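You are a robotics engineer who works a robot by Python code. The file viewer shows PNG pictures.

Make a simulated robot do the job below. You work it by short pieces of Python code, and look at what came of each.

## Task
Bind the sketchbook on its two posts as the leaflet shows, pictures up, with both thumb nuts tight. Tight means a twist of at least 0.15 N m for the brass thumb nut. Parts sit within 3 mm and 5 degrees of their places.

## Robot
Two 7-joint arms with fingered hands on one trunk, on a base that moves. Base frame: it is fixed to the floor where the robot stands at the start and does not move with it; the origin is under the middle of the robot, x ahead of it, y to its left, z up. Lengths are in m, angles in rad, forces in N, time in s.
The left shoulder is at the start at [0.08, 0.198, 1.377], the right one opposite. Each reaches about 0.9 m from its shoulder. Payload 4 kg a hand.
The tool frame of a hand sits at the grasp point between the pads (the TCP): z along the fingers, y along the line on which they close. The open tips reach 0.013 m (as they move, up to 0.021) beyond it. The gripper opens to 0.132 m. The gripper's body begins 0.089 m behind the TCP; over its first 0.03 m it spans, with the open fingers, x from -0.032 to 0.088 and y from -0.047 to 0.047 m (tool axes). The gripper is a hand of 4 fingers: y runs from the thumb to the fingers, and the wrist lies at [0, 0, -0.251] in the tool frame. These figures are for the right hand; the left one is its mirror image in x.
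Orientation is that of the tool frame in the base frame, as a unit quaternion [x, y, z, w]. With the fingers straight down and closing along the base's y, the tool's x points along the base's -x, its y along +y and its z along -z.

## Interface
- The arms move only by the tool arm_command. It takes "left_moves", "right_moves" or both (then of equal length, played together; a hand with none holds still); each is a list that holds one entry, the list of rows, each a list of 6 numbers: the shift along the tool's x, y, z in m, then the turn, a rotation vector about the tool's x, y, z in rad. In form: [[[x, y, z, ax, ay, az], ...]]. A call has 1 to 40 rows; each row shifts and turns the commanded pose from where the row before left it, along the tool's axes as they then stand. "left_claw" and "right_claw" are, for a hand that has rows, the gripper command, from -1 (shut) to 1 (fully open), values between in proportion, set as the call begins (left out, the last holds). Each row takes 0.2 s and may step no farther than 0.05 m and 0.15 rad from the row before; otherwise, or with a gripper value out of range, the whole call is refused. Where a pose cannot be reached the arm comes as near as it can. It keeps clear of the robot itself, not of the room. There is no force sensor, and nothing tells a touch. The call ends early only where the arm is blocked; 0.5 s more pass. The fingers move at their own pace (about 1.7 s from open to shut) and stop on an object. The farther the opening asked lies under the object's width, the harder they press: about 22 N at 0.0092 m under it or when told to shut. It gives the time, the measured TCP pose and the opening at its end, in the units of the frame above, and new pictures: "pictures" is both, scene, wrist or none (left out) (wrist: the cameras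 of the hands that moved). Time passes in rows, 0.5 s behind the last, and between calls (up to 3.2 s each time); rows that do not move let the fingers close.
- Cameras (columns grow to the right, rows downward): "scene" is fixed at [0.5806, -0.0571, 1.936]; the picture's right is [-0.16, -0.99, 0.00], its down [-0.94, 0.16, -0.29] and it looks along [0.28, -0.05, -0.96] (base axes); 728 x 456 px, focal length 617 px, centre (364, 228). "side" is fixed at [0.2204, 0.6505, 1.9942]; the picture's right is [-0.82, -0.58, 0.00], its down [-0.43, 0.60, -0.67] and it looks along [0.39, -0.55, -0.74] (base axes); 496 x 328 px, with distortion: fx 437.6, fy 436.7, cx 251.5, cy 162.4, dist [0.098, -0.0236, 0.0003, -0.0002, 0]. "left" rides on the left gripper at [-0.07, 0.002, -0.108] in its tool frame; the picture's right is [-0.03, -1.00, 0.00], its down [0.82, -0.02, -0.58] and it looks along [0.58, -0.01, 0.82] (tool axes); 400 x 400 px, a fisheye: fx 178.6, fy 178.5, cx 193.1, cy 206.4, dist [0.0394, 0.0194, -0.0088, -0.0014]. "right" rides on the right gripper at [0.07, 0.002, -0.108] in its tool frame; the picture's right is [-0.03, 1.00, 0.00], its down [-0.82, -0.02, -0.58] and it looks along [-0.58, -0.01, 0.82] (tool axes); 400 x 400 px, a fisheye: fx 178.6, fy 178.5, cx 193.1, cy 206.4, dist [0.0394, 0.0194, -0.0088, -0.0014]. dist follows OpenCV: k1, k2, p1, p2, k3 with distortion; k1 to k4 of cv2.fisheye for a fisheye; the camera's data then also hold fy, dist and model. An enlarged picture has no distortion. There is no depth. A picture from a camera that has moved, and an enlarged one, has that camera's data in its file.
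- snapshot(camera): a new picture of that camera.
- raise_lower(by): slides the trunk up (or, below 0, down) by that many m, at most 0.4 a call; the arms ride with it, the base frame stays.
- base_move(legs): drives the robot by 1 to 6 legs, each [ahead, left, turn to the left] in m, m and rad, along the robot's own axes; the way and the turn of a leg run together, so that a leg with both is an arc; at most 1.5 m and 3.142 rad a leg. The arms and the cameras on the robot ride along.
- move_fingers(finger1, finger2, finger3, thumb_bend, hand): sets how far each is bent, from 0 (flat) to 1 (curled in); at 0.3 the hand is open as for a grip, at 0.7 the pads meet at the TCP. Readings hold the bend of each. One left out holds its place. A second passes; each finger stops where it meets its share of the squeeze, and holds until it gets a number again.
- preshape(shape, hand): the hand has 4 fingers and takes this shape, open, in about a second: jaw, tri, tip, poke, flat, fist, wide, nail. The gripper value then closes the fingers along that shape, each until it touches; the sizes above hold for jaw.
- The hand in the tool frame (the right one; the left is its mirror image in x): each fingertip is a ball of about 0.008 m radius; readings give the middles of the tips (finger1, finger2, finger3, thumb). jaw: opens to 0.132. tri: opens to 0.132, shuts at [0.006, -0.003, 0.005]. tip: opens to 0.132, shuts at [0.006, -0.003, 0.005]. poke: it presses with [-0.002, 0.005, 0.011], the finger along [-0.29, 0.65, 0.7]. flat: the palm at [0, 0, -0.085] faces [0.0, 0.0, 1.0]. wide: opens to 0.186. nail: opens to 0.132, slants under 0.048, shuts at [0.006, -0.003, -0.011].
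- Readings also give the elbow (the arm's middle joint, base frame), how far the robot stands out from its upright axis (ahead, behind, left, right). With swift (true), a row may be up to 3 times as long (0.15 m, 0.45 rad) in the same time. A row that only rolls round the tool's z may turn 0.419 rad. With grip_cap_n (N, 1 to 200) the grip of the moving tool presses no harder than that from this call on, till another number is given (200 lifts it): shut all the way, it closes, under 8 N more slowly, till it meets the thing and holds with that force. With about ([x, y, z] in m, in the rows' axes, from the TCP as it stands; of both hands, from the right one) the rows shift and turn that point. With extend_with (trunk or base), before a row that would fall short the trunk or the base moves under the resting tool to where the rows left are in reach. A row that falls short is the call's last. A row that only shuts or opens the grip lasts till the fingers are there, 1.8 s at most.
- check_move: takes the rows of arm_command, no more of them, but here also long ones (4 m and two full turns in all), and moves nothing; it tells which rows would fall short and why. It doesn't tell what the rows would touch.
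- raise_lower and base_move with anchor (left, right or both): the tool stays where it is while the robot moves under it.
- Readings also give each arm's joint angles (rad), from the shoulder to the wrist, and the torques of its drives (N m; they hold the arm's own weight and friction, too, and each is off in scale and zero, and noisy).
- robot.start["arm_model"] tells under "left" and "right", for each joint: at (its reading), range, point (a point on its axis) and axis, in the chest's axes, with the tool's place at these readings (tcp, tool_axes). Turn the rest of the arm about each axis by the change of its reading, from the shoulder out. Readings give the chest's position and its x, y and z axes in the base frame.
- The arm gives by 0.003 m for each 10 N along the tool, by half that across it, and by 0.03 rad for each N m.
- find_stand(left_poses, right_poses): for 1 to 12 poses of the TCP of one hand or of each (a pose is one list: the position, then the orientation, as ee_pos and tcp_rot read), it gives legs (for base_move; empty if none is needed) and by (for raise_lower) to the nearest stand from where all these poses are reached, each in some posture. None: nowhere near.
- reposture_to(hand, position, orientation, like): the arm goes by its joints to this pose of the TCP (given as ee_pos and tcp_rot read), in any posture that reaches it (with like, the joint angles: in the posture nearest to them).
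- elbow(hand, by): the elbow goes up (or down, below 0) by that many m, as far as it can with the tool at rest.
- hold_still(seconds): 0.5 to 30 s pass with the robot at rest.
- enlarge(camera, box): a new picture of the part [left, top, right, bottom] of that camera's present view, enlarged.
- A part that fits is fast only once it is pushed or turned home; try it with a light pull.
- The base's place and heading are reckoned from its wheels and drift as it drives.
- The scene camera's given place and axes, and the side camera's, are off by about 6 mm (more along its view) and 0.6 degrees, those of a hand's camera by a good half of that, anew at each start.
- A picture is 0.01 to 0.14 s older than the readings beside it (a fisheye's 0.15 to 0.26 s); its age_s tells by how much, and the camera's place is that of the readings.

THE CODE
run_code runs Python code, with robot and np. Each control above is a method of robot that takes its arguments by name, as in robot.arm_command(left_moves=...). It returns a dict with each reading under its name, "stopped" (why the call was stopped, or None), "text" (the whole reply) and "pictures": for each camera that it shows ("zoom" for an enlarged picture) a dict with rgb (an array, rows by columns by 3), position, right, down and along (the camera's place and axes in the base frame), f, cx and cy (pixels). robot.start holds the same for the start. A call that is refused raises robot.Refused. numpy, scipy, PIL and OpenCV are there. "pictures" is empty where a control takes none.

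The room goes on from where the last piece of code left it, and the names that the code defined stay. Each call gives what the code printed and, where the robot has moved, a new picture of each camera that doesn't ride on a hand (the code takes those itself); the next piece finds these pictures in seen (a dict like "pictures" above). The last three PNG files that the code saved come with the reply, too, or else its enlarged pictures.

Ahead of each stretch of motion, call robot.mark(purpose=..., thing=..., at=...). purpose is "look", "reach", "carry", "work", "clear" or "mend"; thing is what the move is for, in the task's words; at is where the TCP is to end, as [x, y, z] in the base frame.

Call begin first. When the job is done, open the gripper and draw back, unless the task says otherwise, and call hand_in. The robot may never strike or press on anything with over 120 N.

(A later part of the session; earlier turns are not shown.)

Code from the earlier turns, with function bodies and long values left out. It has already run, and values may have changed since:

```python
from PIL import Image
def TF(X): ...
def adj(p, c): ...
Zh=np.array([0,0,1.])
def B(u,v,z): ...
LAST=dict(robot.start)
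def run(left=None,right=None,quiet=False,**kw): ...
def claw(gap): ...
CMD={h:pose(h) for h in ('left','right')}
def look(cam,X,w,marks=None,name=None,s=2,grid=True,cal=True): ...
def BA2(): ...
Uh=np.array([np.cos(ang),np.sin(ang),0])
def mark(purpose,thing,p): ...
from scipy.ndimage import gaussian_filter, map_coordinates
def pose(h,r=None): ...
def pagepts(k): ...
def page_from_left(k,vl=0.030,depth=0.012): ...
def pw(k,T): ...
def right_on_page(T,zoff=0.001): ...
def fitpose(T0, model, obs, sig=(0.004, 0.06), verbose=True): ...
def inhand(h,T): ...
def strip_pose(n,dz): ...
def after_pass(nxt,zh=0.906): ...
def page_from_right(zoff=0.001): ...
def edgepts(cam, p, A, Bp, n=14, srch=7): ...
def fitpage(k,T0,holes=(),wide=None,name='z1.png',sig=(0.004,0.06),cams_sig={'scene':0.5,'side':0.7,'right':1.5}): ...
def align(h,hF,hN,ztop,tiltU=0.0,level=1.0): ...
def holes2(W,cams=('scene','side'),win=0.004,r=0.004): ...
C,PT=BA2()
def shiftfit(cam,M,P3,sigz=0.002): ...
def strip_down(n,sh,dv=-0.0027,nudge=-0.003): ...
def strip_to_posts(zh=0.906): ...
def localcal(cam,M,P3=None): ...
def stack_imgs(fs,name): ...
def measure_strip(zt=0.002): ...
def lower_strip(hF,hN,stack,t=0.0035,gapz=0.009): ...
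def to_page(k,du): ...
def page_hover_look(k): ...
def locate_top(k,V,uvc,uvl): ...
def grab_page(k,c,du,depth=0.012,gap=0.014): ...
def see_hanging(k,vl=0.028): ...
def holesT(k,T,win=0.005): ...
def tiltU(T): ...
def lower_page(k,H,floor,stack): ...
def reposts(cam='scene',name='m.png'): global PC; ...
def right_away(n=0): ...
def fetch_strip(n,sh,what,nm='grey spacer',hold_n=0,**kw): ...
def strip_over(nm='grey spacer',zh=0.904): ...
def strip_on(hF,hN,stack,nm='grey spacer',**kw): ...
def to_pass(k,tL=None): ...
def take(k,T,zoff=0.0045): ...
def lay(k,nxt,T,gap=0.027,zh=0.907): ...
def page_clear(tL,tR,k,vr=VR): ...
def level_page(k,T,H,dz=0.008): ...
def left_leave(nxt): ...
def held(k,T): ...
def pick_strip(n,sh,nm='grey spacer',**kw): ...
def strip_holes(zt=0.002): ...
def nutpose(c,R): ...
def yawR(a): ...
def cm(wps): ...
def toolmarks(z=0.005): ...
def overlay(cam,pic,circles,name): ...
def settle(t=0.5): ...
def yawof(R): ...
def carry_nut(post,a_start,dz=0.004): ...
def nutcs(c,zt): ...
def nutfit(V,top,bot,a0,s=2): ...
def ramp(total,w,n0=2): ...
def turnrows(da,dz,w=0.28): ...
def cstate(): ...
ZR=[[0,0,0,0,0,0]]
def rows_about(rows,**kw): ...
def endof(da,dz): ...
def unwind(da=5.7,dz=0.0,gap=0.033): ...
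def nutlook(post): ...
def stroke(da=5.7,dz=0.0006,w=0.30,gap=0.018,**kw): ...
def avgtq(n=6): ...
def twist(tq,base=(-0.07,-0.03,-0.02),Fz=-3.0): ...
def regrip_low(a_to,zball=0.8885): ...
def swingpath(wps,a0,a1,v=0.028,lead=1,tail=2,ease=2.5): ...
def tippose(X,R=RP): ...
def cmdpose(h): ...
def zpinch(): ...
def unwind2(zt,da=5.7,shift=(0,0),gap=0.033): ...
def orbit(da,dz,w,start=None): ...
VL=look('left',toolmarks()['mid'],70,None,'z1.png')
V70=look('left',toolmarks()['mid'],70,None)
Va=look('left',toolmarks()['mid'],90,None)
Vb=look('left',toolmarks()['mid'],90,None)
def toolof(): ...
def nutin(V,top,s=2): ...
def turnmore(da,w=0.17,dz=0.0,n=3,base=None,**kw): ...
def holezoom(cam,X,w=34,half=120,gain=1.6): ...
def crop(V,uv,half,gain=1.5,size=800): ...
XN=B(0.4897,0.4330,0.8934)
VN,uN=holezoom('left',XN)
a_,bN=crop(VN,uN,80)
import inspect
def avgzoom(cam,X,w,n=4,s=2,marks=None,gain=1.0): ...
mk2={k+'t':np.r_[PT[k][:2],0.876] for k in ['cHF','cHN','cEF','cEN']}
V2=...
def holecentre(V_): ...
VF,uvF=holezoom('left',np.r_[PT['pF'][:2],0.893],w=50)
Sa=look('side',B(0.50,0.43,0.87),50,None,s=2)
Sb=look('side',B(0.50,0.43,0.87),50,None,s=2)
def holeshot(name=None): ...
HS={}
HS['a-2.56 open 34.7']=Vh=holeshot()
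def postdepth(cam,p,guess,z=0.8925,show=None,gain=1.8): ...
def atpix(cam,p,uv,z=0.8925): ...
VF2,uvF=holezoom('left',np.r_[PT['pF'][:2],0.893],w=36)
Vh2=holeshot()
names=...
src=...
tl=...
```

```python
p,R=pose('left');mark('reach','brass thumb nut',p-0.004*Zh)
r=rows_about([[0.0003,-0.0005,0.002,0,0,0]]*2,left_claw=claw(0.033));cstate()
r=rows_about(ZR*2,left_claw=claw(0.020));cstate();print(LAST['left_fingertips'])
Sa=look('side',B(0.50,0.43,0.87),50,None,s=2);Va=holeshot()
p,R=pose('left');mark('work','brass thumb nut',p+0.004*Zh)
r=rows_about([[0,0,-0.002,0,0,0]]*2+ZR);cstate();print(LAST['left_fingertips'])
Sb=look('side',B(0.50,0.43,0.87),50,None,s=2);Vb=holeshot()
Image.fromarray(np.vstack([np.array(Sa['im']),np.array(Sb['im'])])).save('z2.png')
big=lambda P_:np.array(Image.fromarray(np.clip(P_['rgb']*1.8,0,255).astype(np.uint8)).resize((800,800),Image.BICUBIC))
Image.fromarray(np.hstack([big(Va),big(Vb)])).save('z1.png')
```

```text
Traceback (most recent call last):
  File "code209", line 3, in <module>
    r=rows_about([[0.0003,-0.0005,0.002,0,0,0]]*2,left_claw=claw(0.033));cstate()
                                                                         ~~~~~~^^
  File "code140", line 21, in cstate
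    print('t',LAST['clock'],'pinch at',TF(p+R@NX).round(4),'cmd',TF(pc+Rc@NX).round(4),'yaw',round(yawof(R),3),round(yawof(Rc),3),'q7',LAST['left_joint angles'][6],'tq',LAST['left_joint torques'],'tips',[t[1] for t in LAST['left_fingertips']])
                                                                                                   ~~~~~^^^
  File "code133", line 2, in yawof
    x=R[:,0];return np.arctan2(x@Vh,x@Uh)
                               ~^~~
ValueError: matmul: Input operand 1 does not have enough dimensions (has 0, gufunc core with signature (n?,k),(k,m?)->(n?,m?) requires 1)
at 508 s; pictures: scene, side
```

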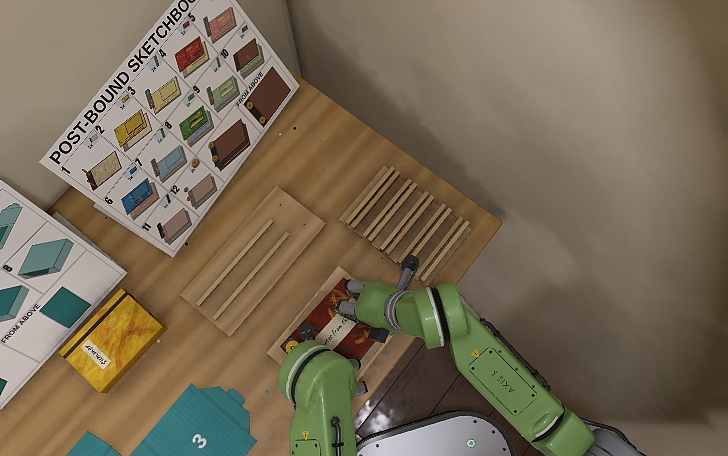

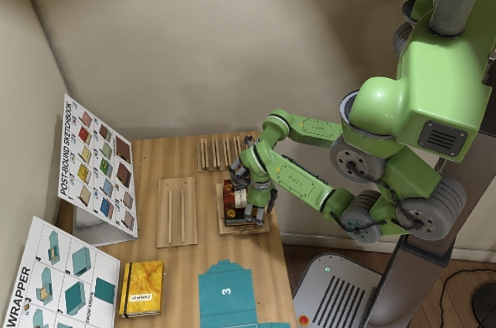

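```python
HS['open 34.7']=Vh;Vh=np.cross(Uh,Zh);print(Uh,Vh,TF(Vh),TF(B(0.5,0.4,0.9)))
cstate()
V90=look('left',toolmarks()['mid'],90,None,'z1.png')
```

```text
[0.7471 0.6647 0.    ] [ 0.6647 -0.7471  0.    ] [0. 1. 0.] [0.5 0.4 0.9]
t 507.8 pinch at [0.4889 0.4325 0.8871] cmd [0.4893 0.4335 0.8829] yaw -2.557 -2.56 q7 2.459 tq [0.39, 1.15, 9.49, 6.73, -0.11, 0.07, -0.03] tips [0.0233, 0.0242, -0.0232, -0.0249]
at 511 s; pictures: z1.png
```

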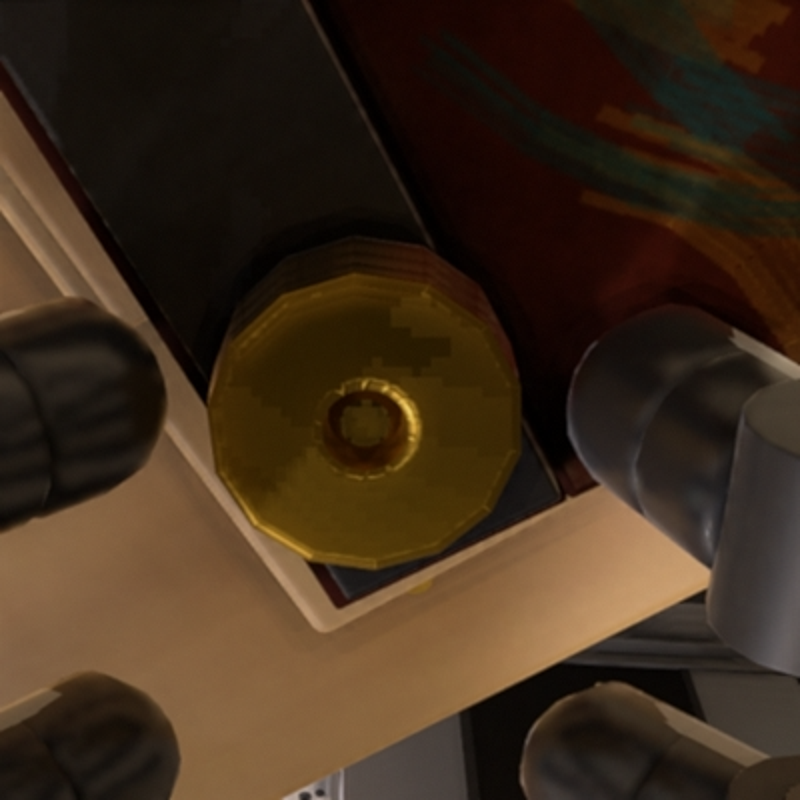

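```python
p,R=pose('left');mark('reach','brass thumb nut',p+0.001*Zh)
r=rows_about([[0,0,-0.001,0,0,0]]+ZR*3,left_claw=claw(0.020));cstate();print(LAST['left_fingertips'])
Sa=look('side',B(0.50,0.43,0.87),50,None,s=2);Va=holeshot()
p,R=pose('left');mark('work','brass thumb nut',p+0.004*Zh)
r=rows_about([[0,0,-0.002,0,0,0]]*2+ZR);cstate();print(LAST['left_fingertips'])
Sb=look('side',B(0.50,0.43,0.87),50,None,s=2);Vb=holeshot()
Image.fromarray(np.vstack([np.array(Sa['im']),np.array(Sb['im'])])).save('z2.png')
big=lambda P_:np.array(Image.fromarray(np.clip(P_['rgb']*1.8,0,255).astype(np.uint8)).resize((800,800),Image.BICUBIC))
Image.fromarray(np.hstack([big(Va),big(Vb)])).save('z1.png')
```

```text
t 512.4 pinch at [0.4861 0.4291 0.8898] cmd [0.4893 0.4335 0.8839] yaw -2.557 -2.56 q7 2.461 tq [0.79, 3.85, 10.82, 7.19, -0.49, 1.21, -0.01] tips [0.017, 0.0109, -0.0124, -0.016]
[[-0.0188, 0.017, 0.0046], [0.0177, 0.0109, 0.0026], [0.0178, -0.0124, 0.0043], [-0.0189, -0.016, 0.0037]]
t 513.7 pinch at [0.4889 0.4321 0.892 ] cmd [0.4893 0.4335 0.8879] yaw -2.559 -2.56 q7 2.468 tq [0.17, 0.74, 8.84, 6.32, 0.08, 0.21, 0.07] tips [0.019, 0.016, -0.0164, -0.0179]
[[-0.0186, 0.019, 0.0056], [0.0178, 0.016, 0.005], [0.0183, -0.0164, 0.0041], [-0.0179, -0.0179, 0.0054]]
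at 514 s; pictures: scene, side, z2.png, z1.png
```

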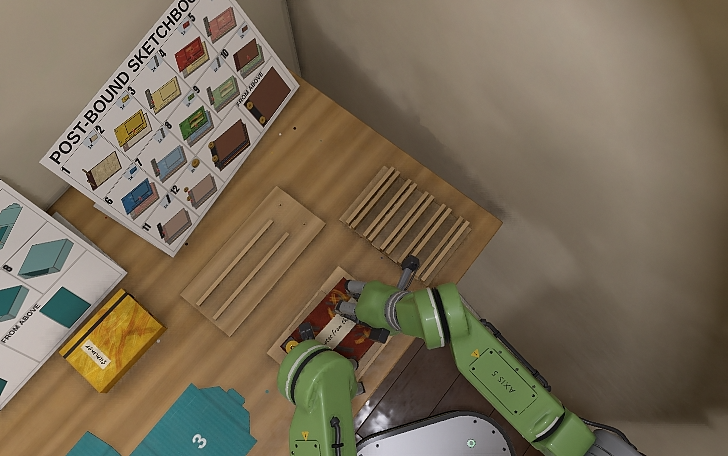

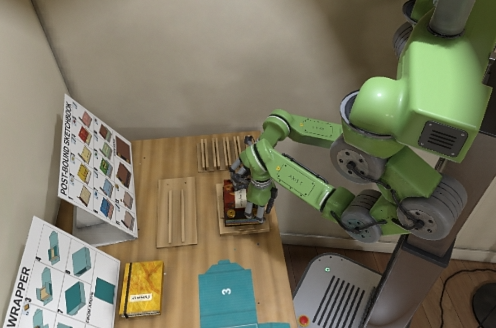

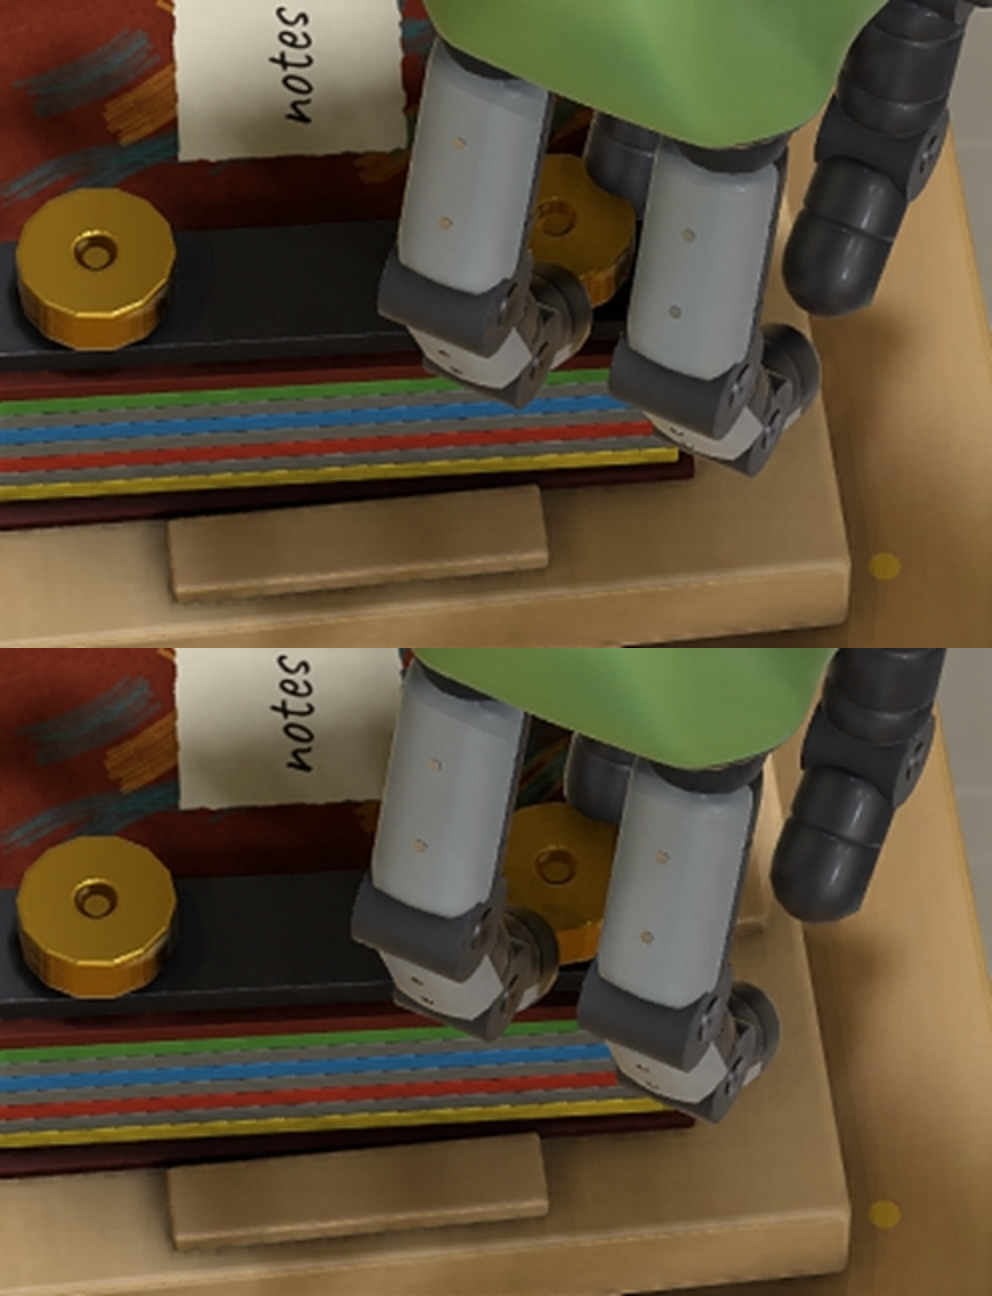

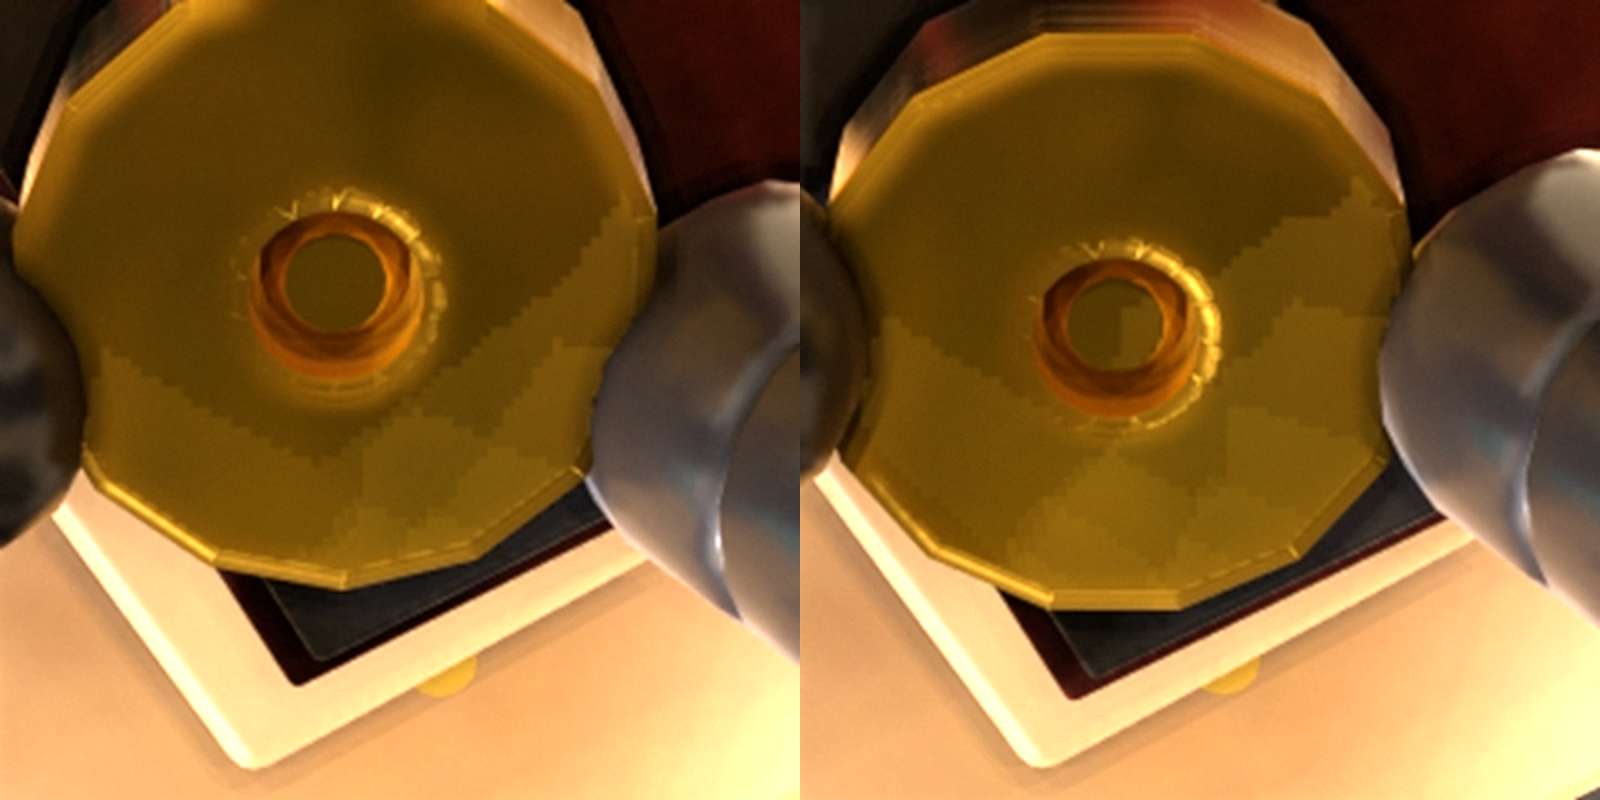

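```python
sm=lambda P_:np.array(Image.fromarray(np.clip(P_['rgb']*1.8,0,255).astype(np.uint8)).resize((500,500),Image.BICUBIC))
ser=[]
for i in range(4):
    settle();cstate();ser.append(holeshot())
Image.fromarray(np.vstack([np.hstack([sm(HS['open 34.7']),sm(Vh2),sm(Vb)]),np.hstack([sm(x) for x in ser[:3]])])).save('z1.png')
```

```text
t 517.6 pinch at [0.4879 0.4324 0.8929] cmd [0.4893 0.4335 0.8879] yaw -2.557 -2.56 q7 2.468 tq [-0.19, 0.75, 9.72, 6.16, -0.18, -0.12, 0.08] tips [0.0183, 0.016, -0.015, -0.0173]
t 518.2 pinch at [0.4892 0.4337 0.8935] cmd [0.4893 0.4335 0.8879] yaw -2.559 -2.56 q7 2.468 tq [0.0, 0.99, 9.23, 6.11, 0.03, 0.17, 0.04] tips [0.0189, 0.0164, -0.0164, -0.0183]
t 518.9 pinch at [0.4884 0.4325 0.8963] cmd [0.4893 0.4335 0.8879] yaw -2.557 -2.56 q7 2.47 tq [-0.5, 0.18, 7.14, 4.74, -0.1, 0.33, 0.05] tips [0.017, 0.0146, -0.014, -0.0172]
t 519.5 pinch at [0.4885 0.4324 0.8942] cmd [0.4893 0.4335 0.8879] yaw -2.557 -2.56 q7 2.47 tq [0.07, 0.27, 7.57, 4.54, 0.15, 0.13, 0.05] tips [0.017, 0.0155, -0.015, -0.0166]
at 520 s; pictures: scene, side, z1.png
```

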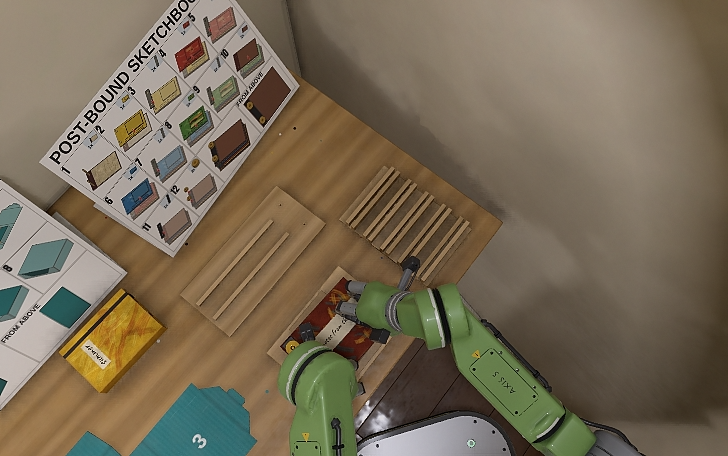

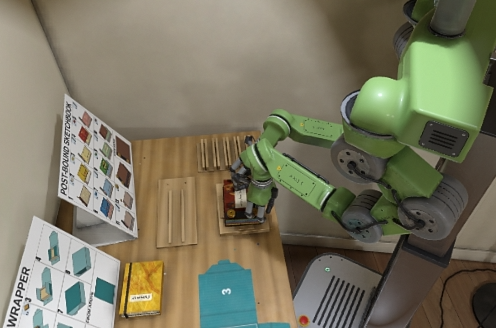

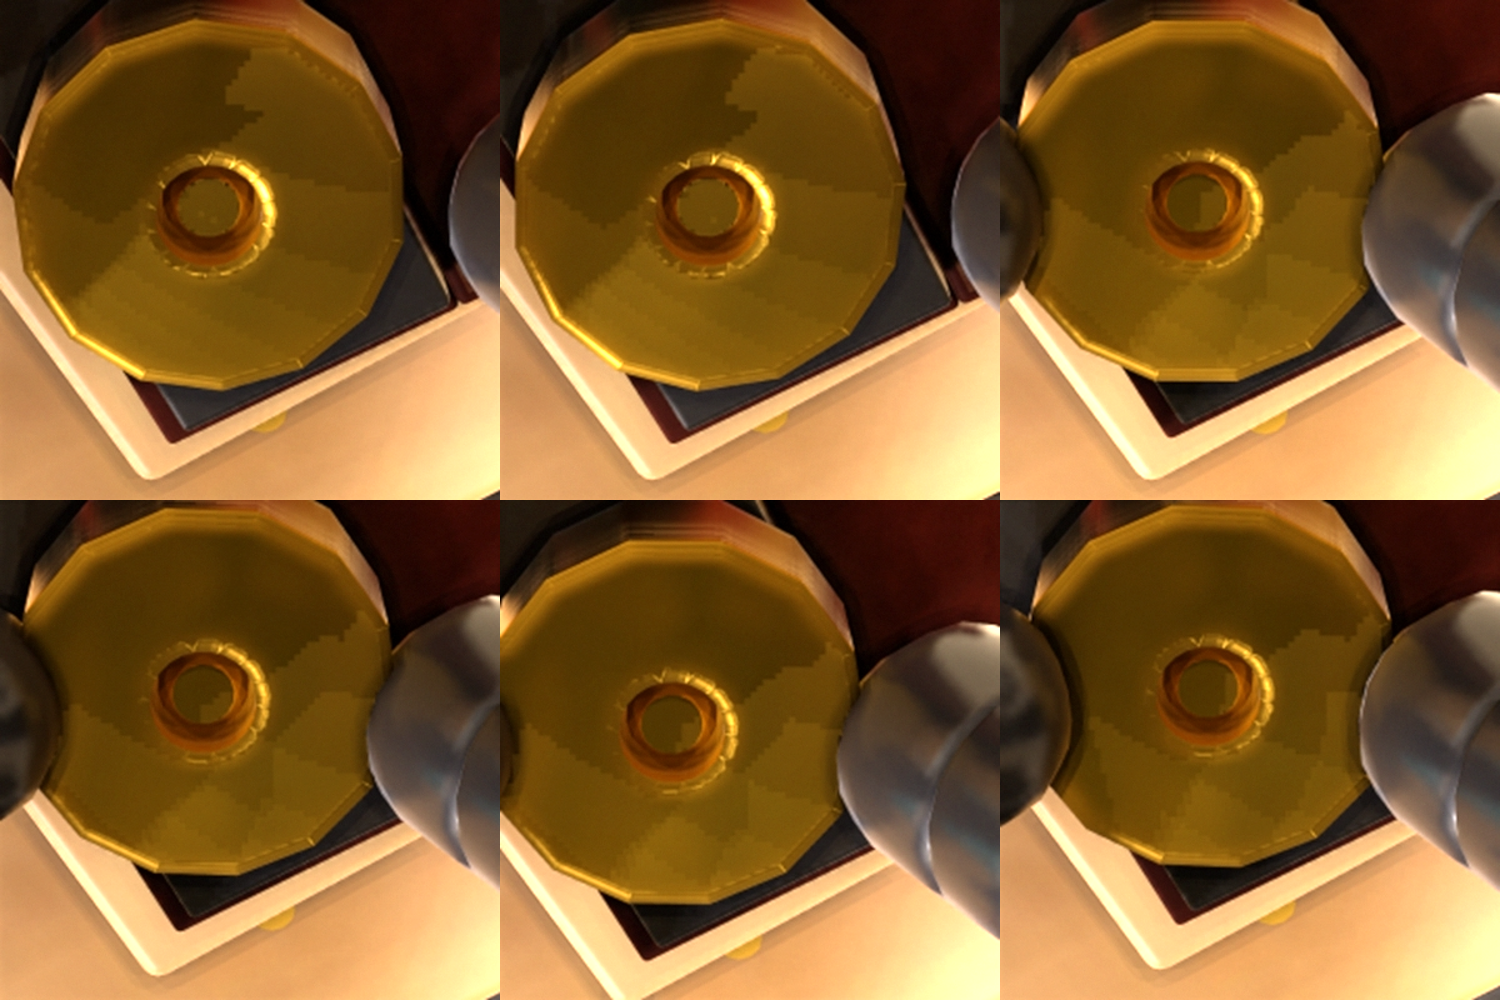

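```python
def phase(cam,P_,c,R0=0.0120):
    # turn of the 14-sided rim about z (deg, clockwise from above, modulo 25.7) and its centre
    q=adj(P_,C[cam]);g=np.dstack([gaussian_filter(P_['rgb'][...,k].astype(float),0.8) for k in range(3)]);L=np.log(g[...,0]+g[...,1]+8)
    t=np.linspace(0.1,0.9,7)
    def score(x):
        an=-x[2]+np.arange(15)*2*np.pi/14;vs=np.c_[np.cos(an),np.sin(an)]*x[3]
        P=(vs[:-1,None]*(1-t[None,:,None])+vs[1:,None]*t[None,:,None]).reshape(-1,2);nn=np.repeat(vs[:-1]+vs[1:],len(t),0);nn/=np.linalg.norm(nn,axis=1)[:,None]
        vals=[]
        for s in(-0.00012,0.00012):
            X=np.c_[P+s*nn+x[:2],np.full(len(P),c[2])];d=X-q['position'];u=q['cx']+q['f']*(d@q['right'])/(d@q['along']);v=q['cy']+q['f']*(d@q['down'])/(d@q['along'])
            vals.append(map_coordinates(L,[v,u],order=1,mode='nearest'))
        return np.sqrt(np.abs(vals[0]-vals[1])).mean()
    from scipy.optimize import minimize
    bs=None
    for a in np.arange(0,25.7,3.2):
        for R_ in(0.0122,0.0126):
            so=minimize(lambda y:-score(np.r_[c[:2]+y[:2]*0.001,y[2]*0.1,y[3]*0.001]),[0,0,np.radians(a)*10,R_*1000],method='Nelder-Mead',options=dict(xatol=0.01,fatol=1e-4,initial_simplex=np.array([0,0,np.radians(a)*10,R_*1000])+np.vstack([np.zeros(4),0.25*np.eye(4)])))
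            if bs is None or so.fun<bs.fun: bs=so
    return np.degrees(bs.x[2]*0.1)%(360/14),bs.x[3],-bs.fun
p,R=pose('left');mark('reach','brass thumb nut',p)
r=rows_about(ZR,left_claw=claw(0.033));cstate()
ser=[];sid=[]
for i in range(8):
    if i: settle(0.5 if i<6 else 3.0)
    ser.append((LAST['clock'],holeshot()));sid.append(look('side',B(0.526,0.43,0.87),50,None,s=1)['rgb'].astype(float))
tl=[]
for t_,P_ in ser:
    im_,dep,c_=postdepth2('left',P_,B(0.4926,0.4305,0.8925));print(t_,np.round(phase('left',P_,c_),2));tl.append(np.array(Image.fromarray(sm(P_)).resize((450,450))))
Image.fromarray(np.vstack([np.hstack(tl[:4]),np.hstack(tl[4:])])).save('z1.png')
Image.fromarray(np.clip(np.std(sid,0)*12,0,255).astype(np.uint8)).resize((992,648)).save('z2.png')
```

```text
t 520.7 pinch at [0.4885 0.4319 0.8915] cmd [0.4893 0.4335 0.8879] yaw -2.555 -2.56 q7 2.468 tq [-0.12, 1.12, 9.54, 7.03, -0.09, 0.09, 0.02] tips [0.0227, 0.0254, -0.0246, -0.0253]
depth 1.35 mm, side 0.07, view 23 deg, R 3.40 1.96 at [0.4919 0.4318 0.8925]
520.7 [ 2.21 12.66  0.73]
depth 1.41 mm, side -0.02, view 23 deg, R 3.40 2.04 at [0.4917 0.4316 0.8925]
521.4 [ 0.02 12.67  0.74]
depth 1.38 mm, side -0.02, view 24 deg, R 3.36 2.00 at [0.4923 0.4298 0.8925]
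522.2 [23.1  12.63  0.68]
depth 1.39 mm, side -0.02, view 24 deg, R 3.40 2.00 at [0.4923 0.4303 0.8925]
522.9 [23.11 12.68  0.7 ]
depth 1.40 mm, side -0.02, view 23 deg, R 3.40 2.00 at [0.4922 0.4305 0.8925]
523.6 [22.41 12.69  0.69]
depth 1.49 mm, side -0.03, view 23 deg, R 3.40 2.04 at [0.4921 0.4305 0.8925]
524.3 [19.45 12.66  0.69]
depth 1.41 mm, side 0.02, view 23 deg, R 3.40 2.00 at [0.4923 0.4306 0.8925]
527.5 [11.88 12.67  0.69]
depth 1.48 mm, side -0.02, view 23 deg, R 3.40 2.00 at [0.4927 0.4299 0.8925]
530.7 [ 3.64 12.65  0.73]
at 531 s; pictures: scene, side, z1.png, z2.png
```

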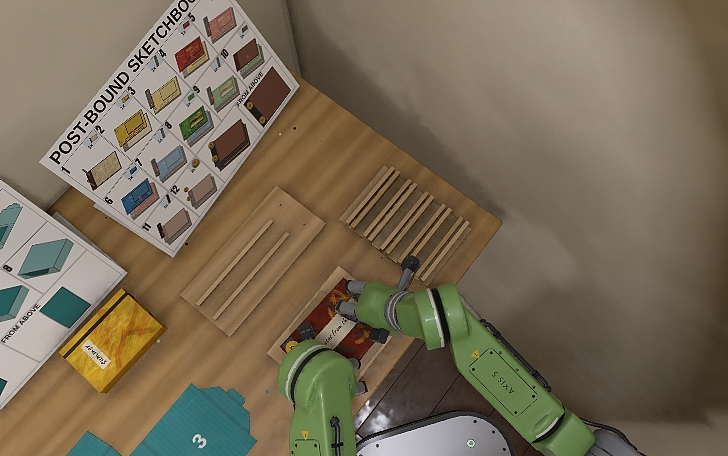

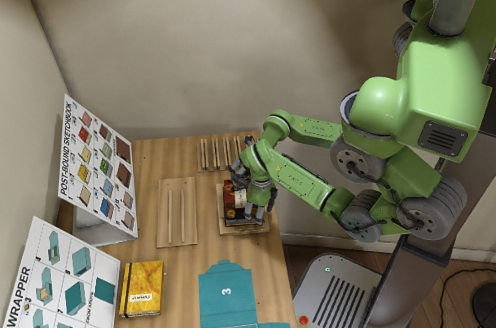

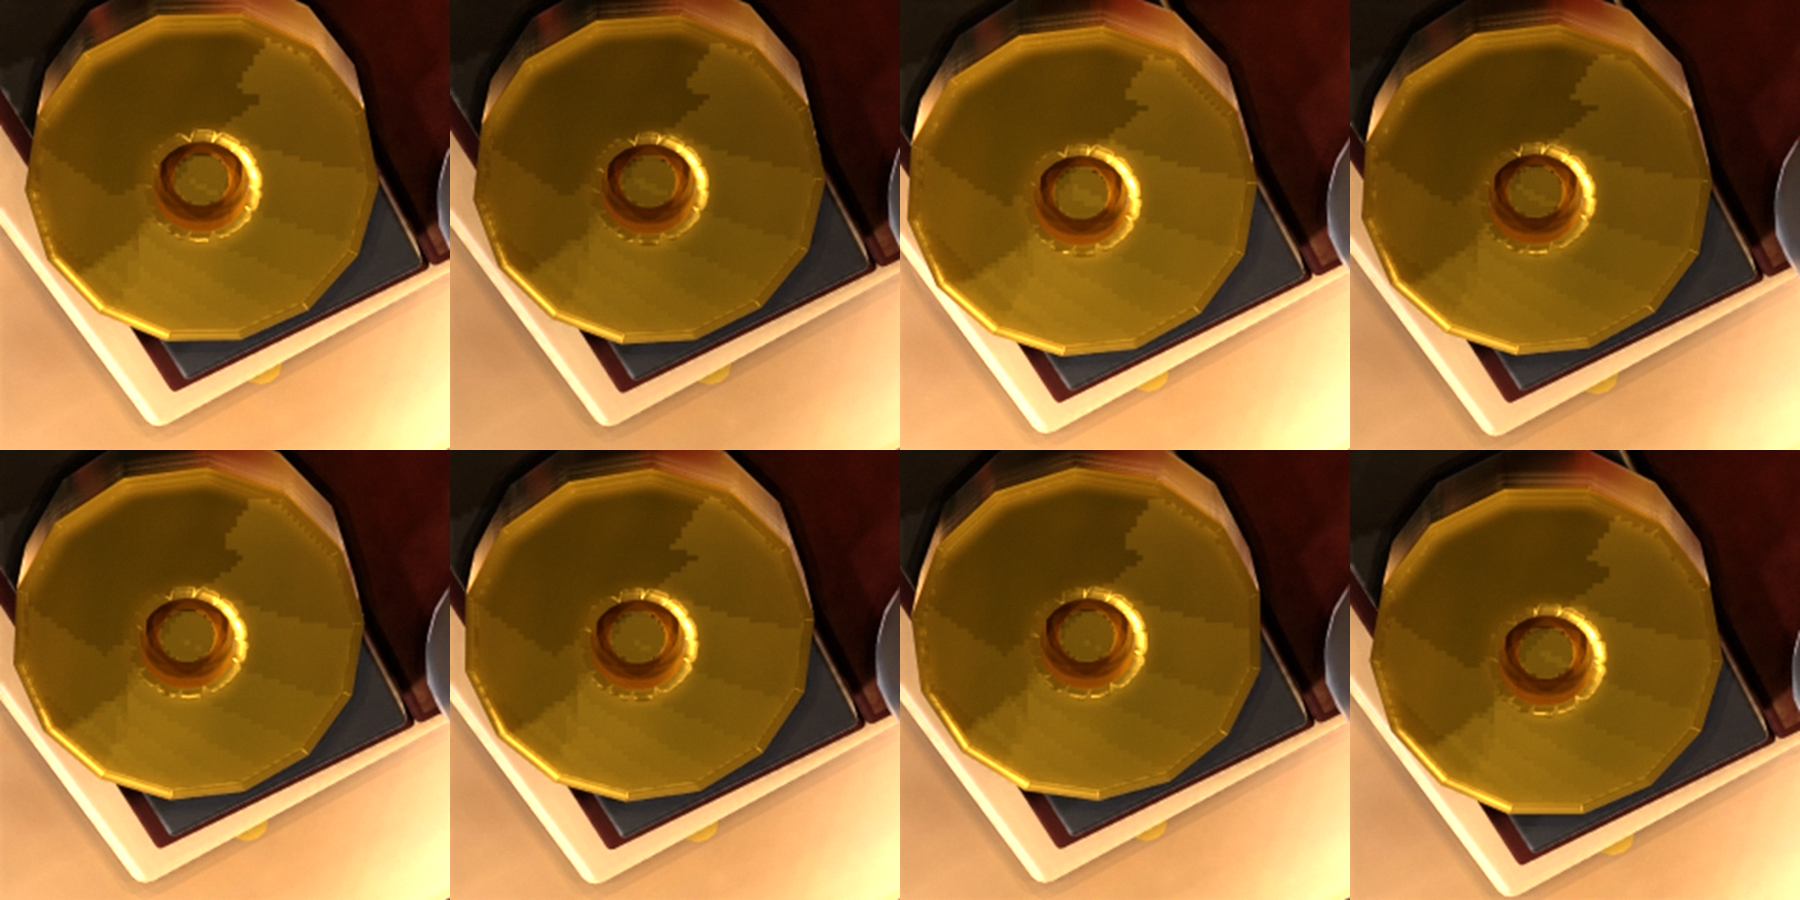

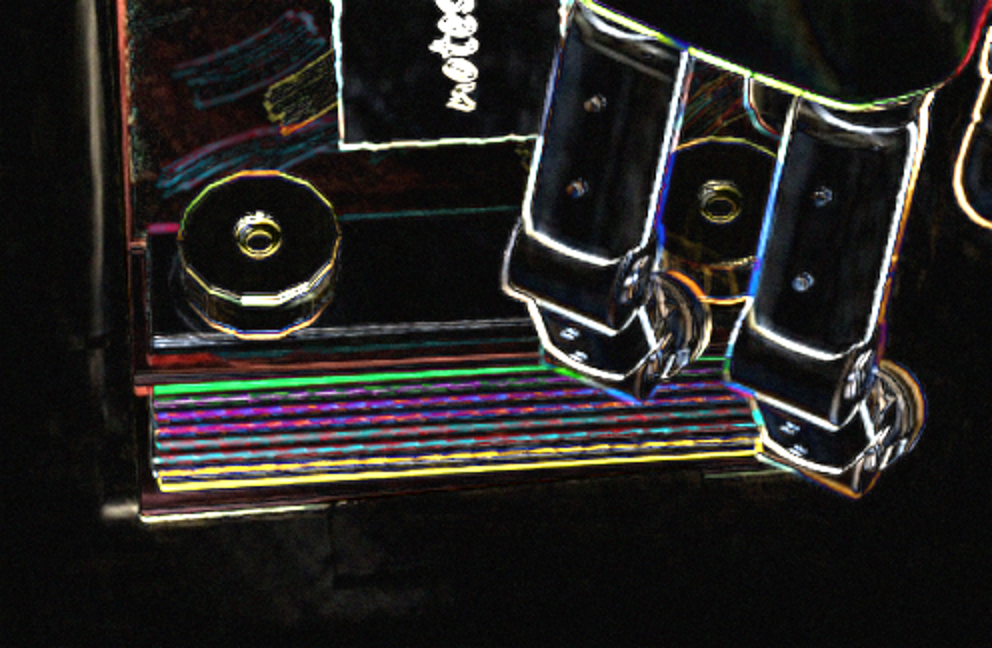

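```python
sid=[];sc=[]
for i in range(7):
    settle(0.5)
    print(LAST['clock'],'L',TF(pose('left')[0]).round(4),'R',TF(pose('right')[0]).round(4),'chest',LAST['chest'] if 'chest' in LAST else '', 'Rtq',LAST['right_joint torques'])
    print('     R tips',np.round(np.array(LAST['right_fingertips'])*1000,1).tolist())
    sid.append(look('side',B(0.526,0.50,0.90),130,None,s=1)['rgb'].astype(float));sc.append(look('scene',B(0.50,0.54,0.90),300,None,s=1)['rgb'].astype(float))
Image.fromarray(np.clip(np.std(sid,0)*12,0,255).astype(np.uint8)).resize((992,648)).save('z1.png')
Image.fromarray(np.clip(np.std(sc,0)*12,0,255).astype(np.uint8)).resize((1092,684)).save('z2.png')
print(LAST['text'])
```

```text
534.6 L [0.4741 0.4233 0.8974] R [0.5269 0.5543 0.8846] chest  Rtq [0.51, 3.45, 6.15, 4.66, -0.43, 0.01, -0.09]
     R tips [[17.2, -0.5, 1.7], [-18.2, -1.8, 2.7], [-17.5, -8.6, 6.1], [17.2, -8.0, 6.3]]
535.4 L [0.4738 0.4232 0.8975] R [0.5266 0.5546 0.8848] chest  Rtq [0.13, 3.01, 5.56, 4.37, -0.28, 0.49, -0.1]
     R tips [[18.1, 0.4, 2.7], [-18.1, 0.0, 2.9], [-17.4, -8.3, 6.1], [18.3, -8.3, 5.7]]
536.1 L [0.4747 0.4233 0.8971] R [0.5289 0.5537 0.885 ] chest  Rtq [0.75, 1.73, 5.17, 4.57, -0.51, 0.65, -0.13]
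     R tips [[18.2, -0.4, 3.1], [-18.0, -1.3, 2.7], [-17.4, -8.3, 6.1], [18.3, -8.3, 5.7]]
536.8 L [0.4747 0.4224 0.8971] R [0.5294 0.5534 0.8851] chest  Rtq [0.91, 1.54, 4.26, 3.74, -0.81, 1.02, -0.17]
     R tips [[18.2, -0.4, 3.1], [-18.0, -1.3, 2.7], [-17.4, -8.3, 6.1], [17.5, -8.6, 6.1]]
537.6 L [0.4743 0.4225 0.8971] R [0.5289 0.5535 0.8848] chest  Rtq [0.75, 2.28, 6.0, 5.06, -0.35, 0.28, -0.11]
     R tips [[18.2, -0.4, 3.1], [-18.5, -1.1, 1.8], [-17.6, -7.9, 6.1], [17.5, -8.6, 6.1]]
538.3 L [0.474  0.4225 0.8972] R [0.5283 0.5546 0.8855] chest  Rtq [0.34, 3.09, 5.66, 4.83, -0.41, 0.44, -0.04]
     R tips [[18.2, -2.6, 2.5], [-18.7, -3.4, 0.8], [-18.0, -8.7, 7.1], [18.1, -10.0, 7.0]]
539.1 L [0.4747 0.4224 0.897 ] R [0.53   0.5541 0.8844] chest  Rtq [0.11, 2.03, 4.94, 4.01, -0.52, 0.84, -0.11]
     R tips [[18.0, 0.0, 3.2], [-17.9, -0.9, 2.5], [-18.0, -8.7, 7.1], [18.1, -8.4, 5.4]]
clock: 539.1
left_ee_pos: [0.6354, -0.0001, 0.897]
left_tcp_rot: [-0.071, 0.997, 0.0, 0.0]
left_finger_gap: 0.0336
left_shape: jaw
left_bend: [0.6, 0.6, 0.6, 0.6]
left_fingertips: [[-0.0174, 0.0227, 0.0043], [0.0181, 0.0254, 0.0051], [0.0179, -0.0246, 0.0048], [-0.0185, -0.0253, 0.0047]]
left_joint angles: [-0.166, -1.18, 1.648, 1.204, 0.691, -2.056, 2.468]
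left_joint torques: [-0.21, 1.3, 9.89, 6.92, -0.03, 0.03, 0.02]
left_elbow: [0.3258, 0.0186, 1.1556]
right_ee_pos: [0.7643, -0.0617, 0.8844]
right_tcp_rot: [0.92, -0.275, 0.079, -0.267]
right_finger_gap: 0.0
right_shape: jaw
right_bend: [0.74, 0.74, 0.69, 0.7]
right_fingertips: [[0.018, 0.0, 0.0032], [-0.0179, -0.0009, 0.0025], [-0.018, -0.0087, 0.0071], [0.0181, -0.0084, 0.0054]]
right_joint angles: [-0.536, -0.29, 0.609, 1.55, 2.857, 1.597, -0.82]
right_joint torques: [0.11, 2.03, 4.94, 4.01, -0.52, 0.84, -0.11]
right_elbow: [0.4443, -0.3556, 1.0445]
trunk travel left (down, up): [-0.761, 0.079]
robot x, y, heading: [0.3163, -0.186, 0.103]
stands out: [0.497, 0.275, 0.284, 0.296]
chest position: [0.3171, -0.188, 1.3514]
chest axes: [[0.9947, 0.1025, -0.0009], [-0.1025, 0.9947, -0.0007], [0.0008, 0.0008, 1.0]]
at 539 s; pictures: scene, side, z1.png, z2.png
```

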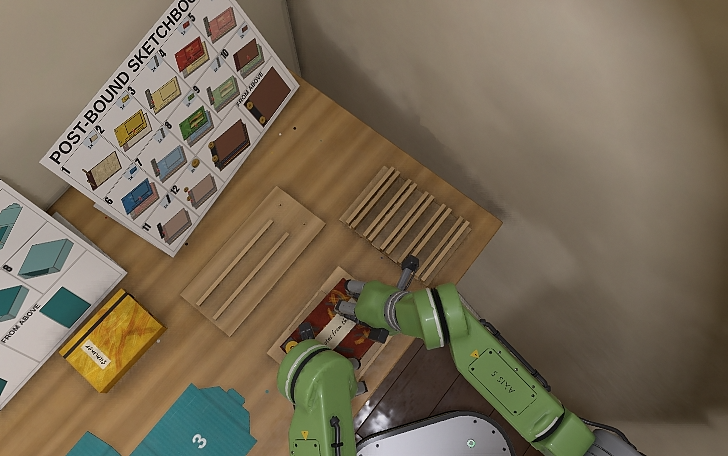

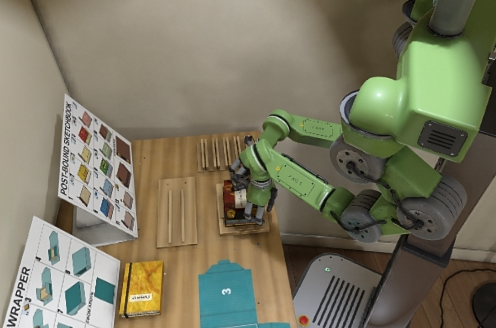

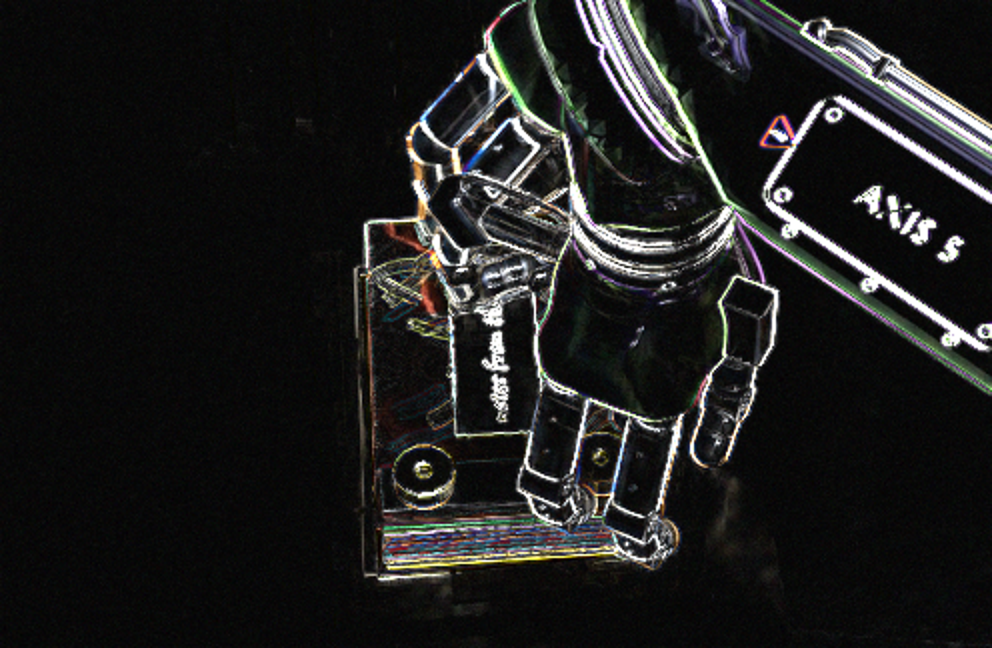

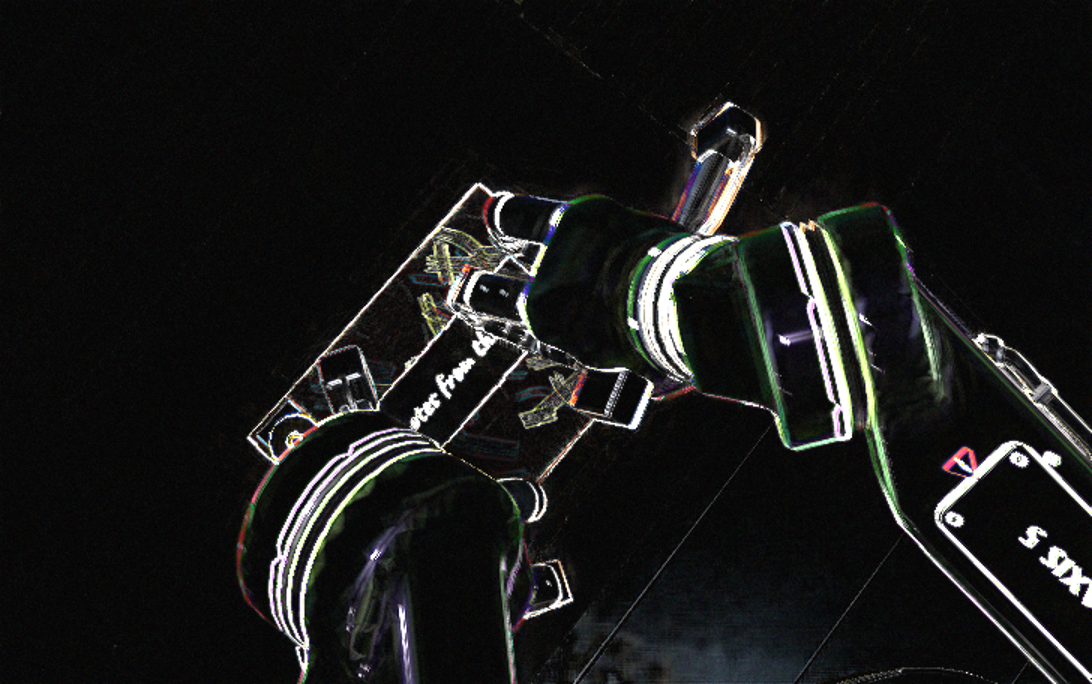

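```python
p,R=CMD['right'];mark('mend','sketchbook',p+0.012*Zh)
r=run(right=[(p+dz*Zh,R) for dz in(0.003,0.008,0.012)])
def watch(n=5,t=0.5,nut=True):
    sid=[];ph=[]
    for i in range(n):
        settle(t)
        print(LAST['clock'],'L',TF(pose('left')[0]).round(4),'R',TF(pose('right')[0]).round(4),'Rtq',LAST['right_joint torques'],'R tips y',[round(x[1]*1000,1) for x in LAST['right_fingertips']])
        sid.append(look('side',B(0.526,0.50,0.90),130,None,s=1)['rgb'].astype(float))
        if nut:
            P_=holeshot();im_,dep,c_=postdepth2('left',P_,B(0.4926,0.4305,0.8925));print('   phase',np.round(phase('left',P_,c_),2))
    Image.fromarray(np.clip(np.std(sid[1:],0)*12,0,255).astype(np.uint8)).resize((992,648)).save('z1.png')
watch(5,0.7)
```

```text
left at [0.4745 0.4228 0.8972] off mm [ 0.4 -0.7  4.3] rot [0.     0.     0.0054] gap 0.0336 q [-0.17 -1.18  1.65  1.2   0.69 -2.06  2.47] elb [0.26 0.2  1.16]
right at [0.5283 0.5545 0.8945] off mm [-0.1  1.4  0.3] rot [-0.0025 -0.0018 -0.0011] gap 0.0 q [-0.54 -0.3   0.63  1.56  2.84  1.64 -0.83] elb [0.1  0.56 1.05]
t 540.4 chest [0.3172, -0.1885, 1.3514] stopped None
541.1 L [0.4745 0.4227 0.8971] R [0.5287 0.5544 0.8946] Rtq [0.66, 6.78, 10.09, 8.12, 0.02, -0.38, -0.04] R tips y [-1.5, 0.1, -6.2, -7.5]
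depth 1.48 mm, side -0.02, view 24 deg, R 3.40 2.00 at [0.4923 0.4301 0.8925]
   phase [16.05 12.68  0.69]
541.8 L [0.4746 0.4228 0.8971] R [0.5287 0.5544 0.8946] Rtq [0.56, 7.01, 10.24, 7.9, -0.02, -0.37, -0.04] R tips y [-1.5, 0.1, -6.2, -7.5]
depth 1.58 mm, side 0.01, view 24 deg, R 3.40 2.00 at [0.4922 0.4301 0.8925]
   phase [16.43 12.69  0.69]
542.5 L [0.4745 0.4228 0.897 ] R [0.5287 0.5544 0.8946] Rtq [0.5, 7.04, 10.3, 8.0, -0.03, -0.36, -0.06] R tips y [-1.5, 0.1, -6.2, -7.5]
depth 1.47 mm, side -0.02, view 24 deg, R 3.40 2.00 at [0.4921 0.4302 0.8925]
   phase [15.93 12.68  0.69]
543.2 L [0.4745 0.4228 0.897 ] R [0.5287 0.5544 0.8946] Rtq [0.4, 6.69, 10.3, 8.1, -0.05, -0.37, -0.06] R tips y [-1.5, 0.1, -6.2, -7.5]
depth 1.56 mm, side -0.03, view 24 deg, R 3.40 2.00 at [0.4921 0.4302 0.8925]
   phase [15.92 12.68  0.7 ]
543.9 L [0.4745 0.4228 0.897 ] R [0.5287 0.5544 0.8946] Rtq [0.24, 6.93, 10.25, 8.05, -0.05, -0.4, -0.07] R tips y [-1.5, 0.1, -6.2, -7.5]
depth 1.56 mm, side -0.03, view 24 deg, R 3.40 2.00 at [0.4921 0.4302 0.8925]
   phase [15.94 12.68  0.69]
at 544 s; pictures: scene, side, z1.png
```

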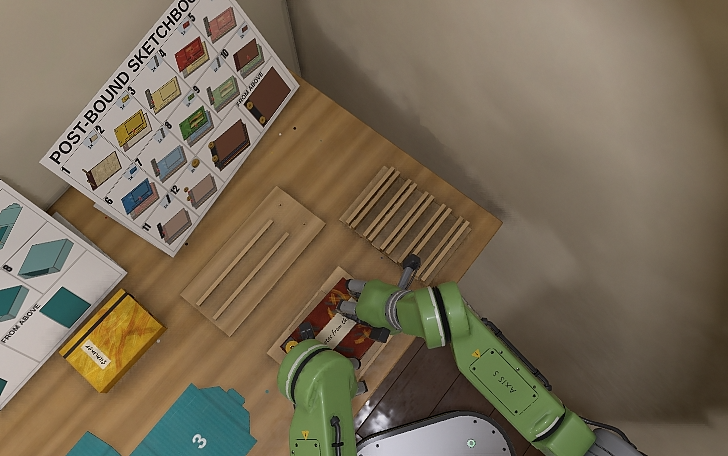

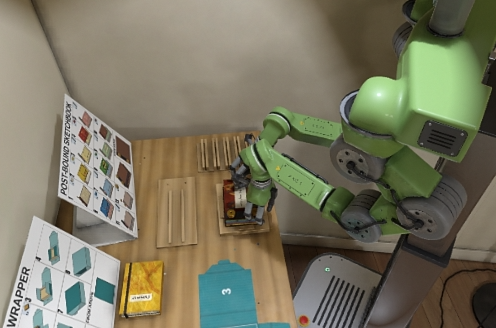

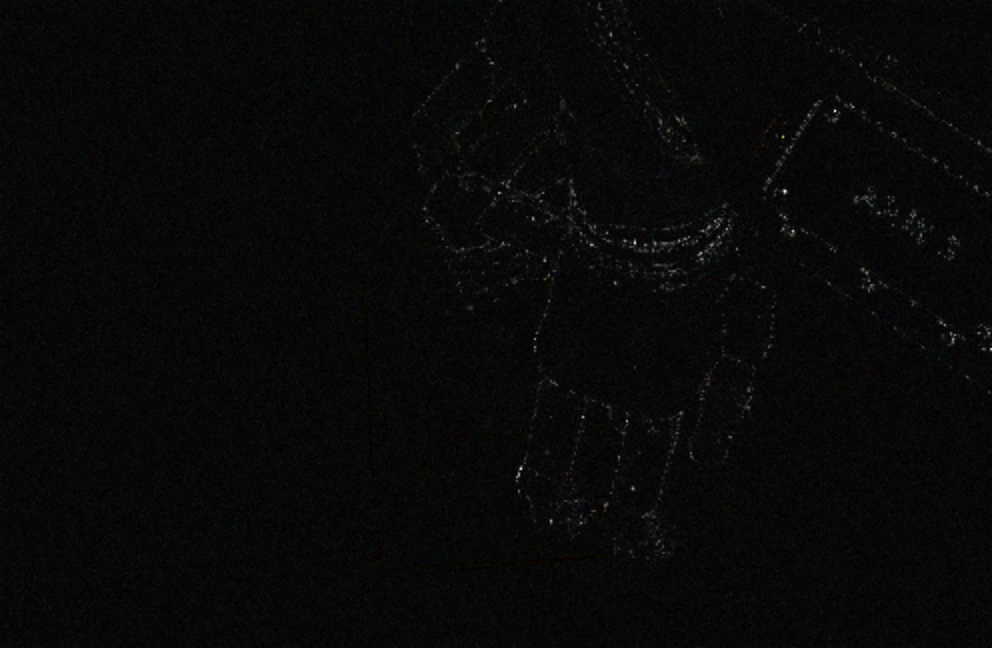

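```python
VF3,_=holezoom('left',np.r_[PT['pF'][:2],0.893],w=50)
for P_ in (VF,VF2,VF3):
    im_,dep,c_=postdepth2('left',P_,B(0.5645,0.432,0.8925));print('   phase F',np.round(phase('left',P_,c_),2))
S1=avgzoom('side',B(0.526,0.49,0.86),84,s=3,marks=mk2,gain=1.3);S1['im'].save('z1.png')
S2=avgzoom('scene',B(0.526,0.5,0.86),190,s=2,marks=mk2,gain=1.2);S2['im'].save('z2.png')
Image.fromarray(np.hstack([sm(VF),sm(VF2),sm(VF3)])).save('z3.png')
```

```text
depth 1.45 mm, side -0.00, view 13 deg, R 3.32 2.00 at [0.5642 0.4316 0.8925]
   phase F [ 3.92 12.45  0.8 ]
depth 1.57 mm, side -0.01, view 19 deg, R 3.44 2.04 at [0.5654 0.4326 0.8925]
   phase F [19.27 12.75  0.47]
depth 1.64 mm, side -0.06, view 19 deg, R 3.36 2.04 at [0.5646 0.4321 0.8925]
   phase F [13.78 12.65  0.63]
at 544 s; pictures: z1.png, z2.png, z3.png
```

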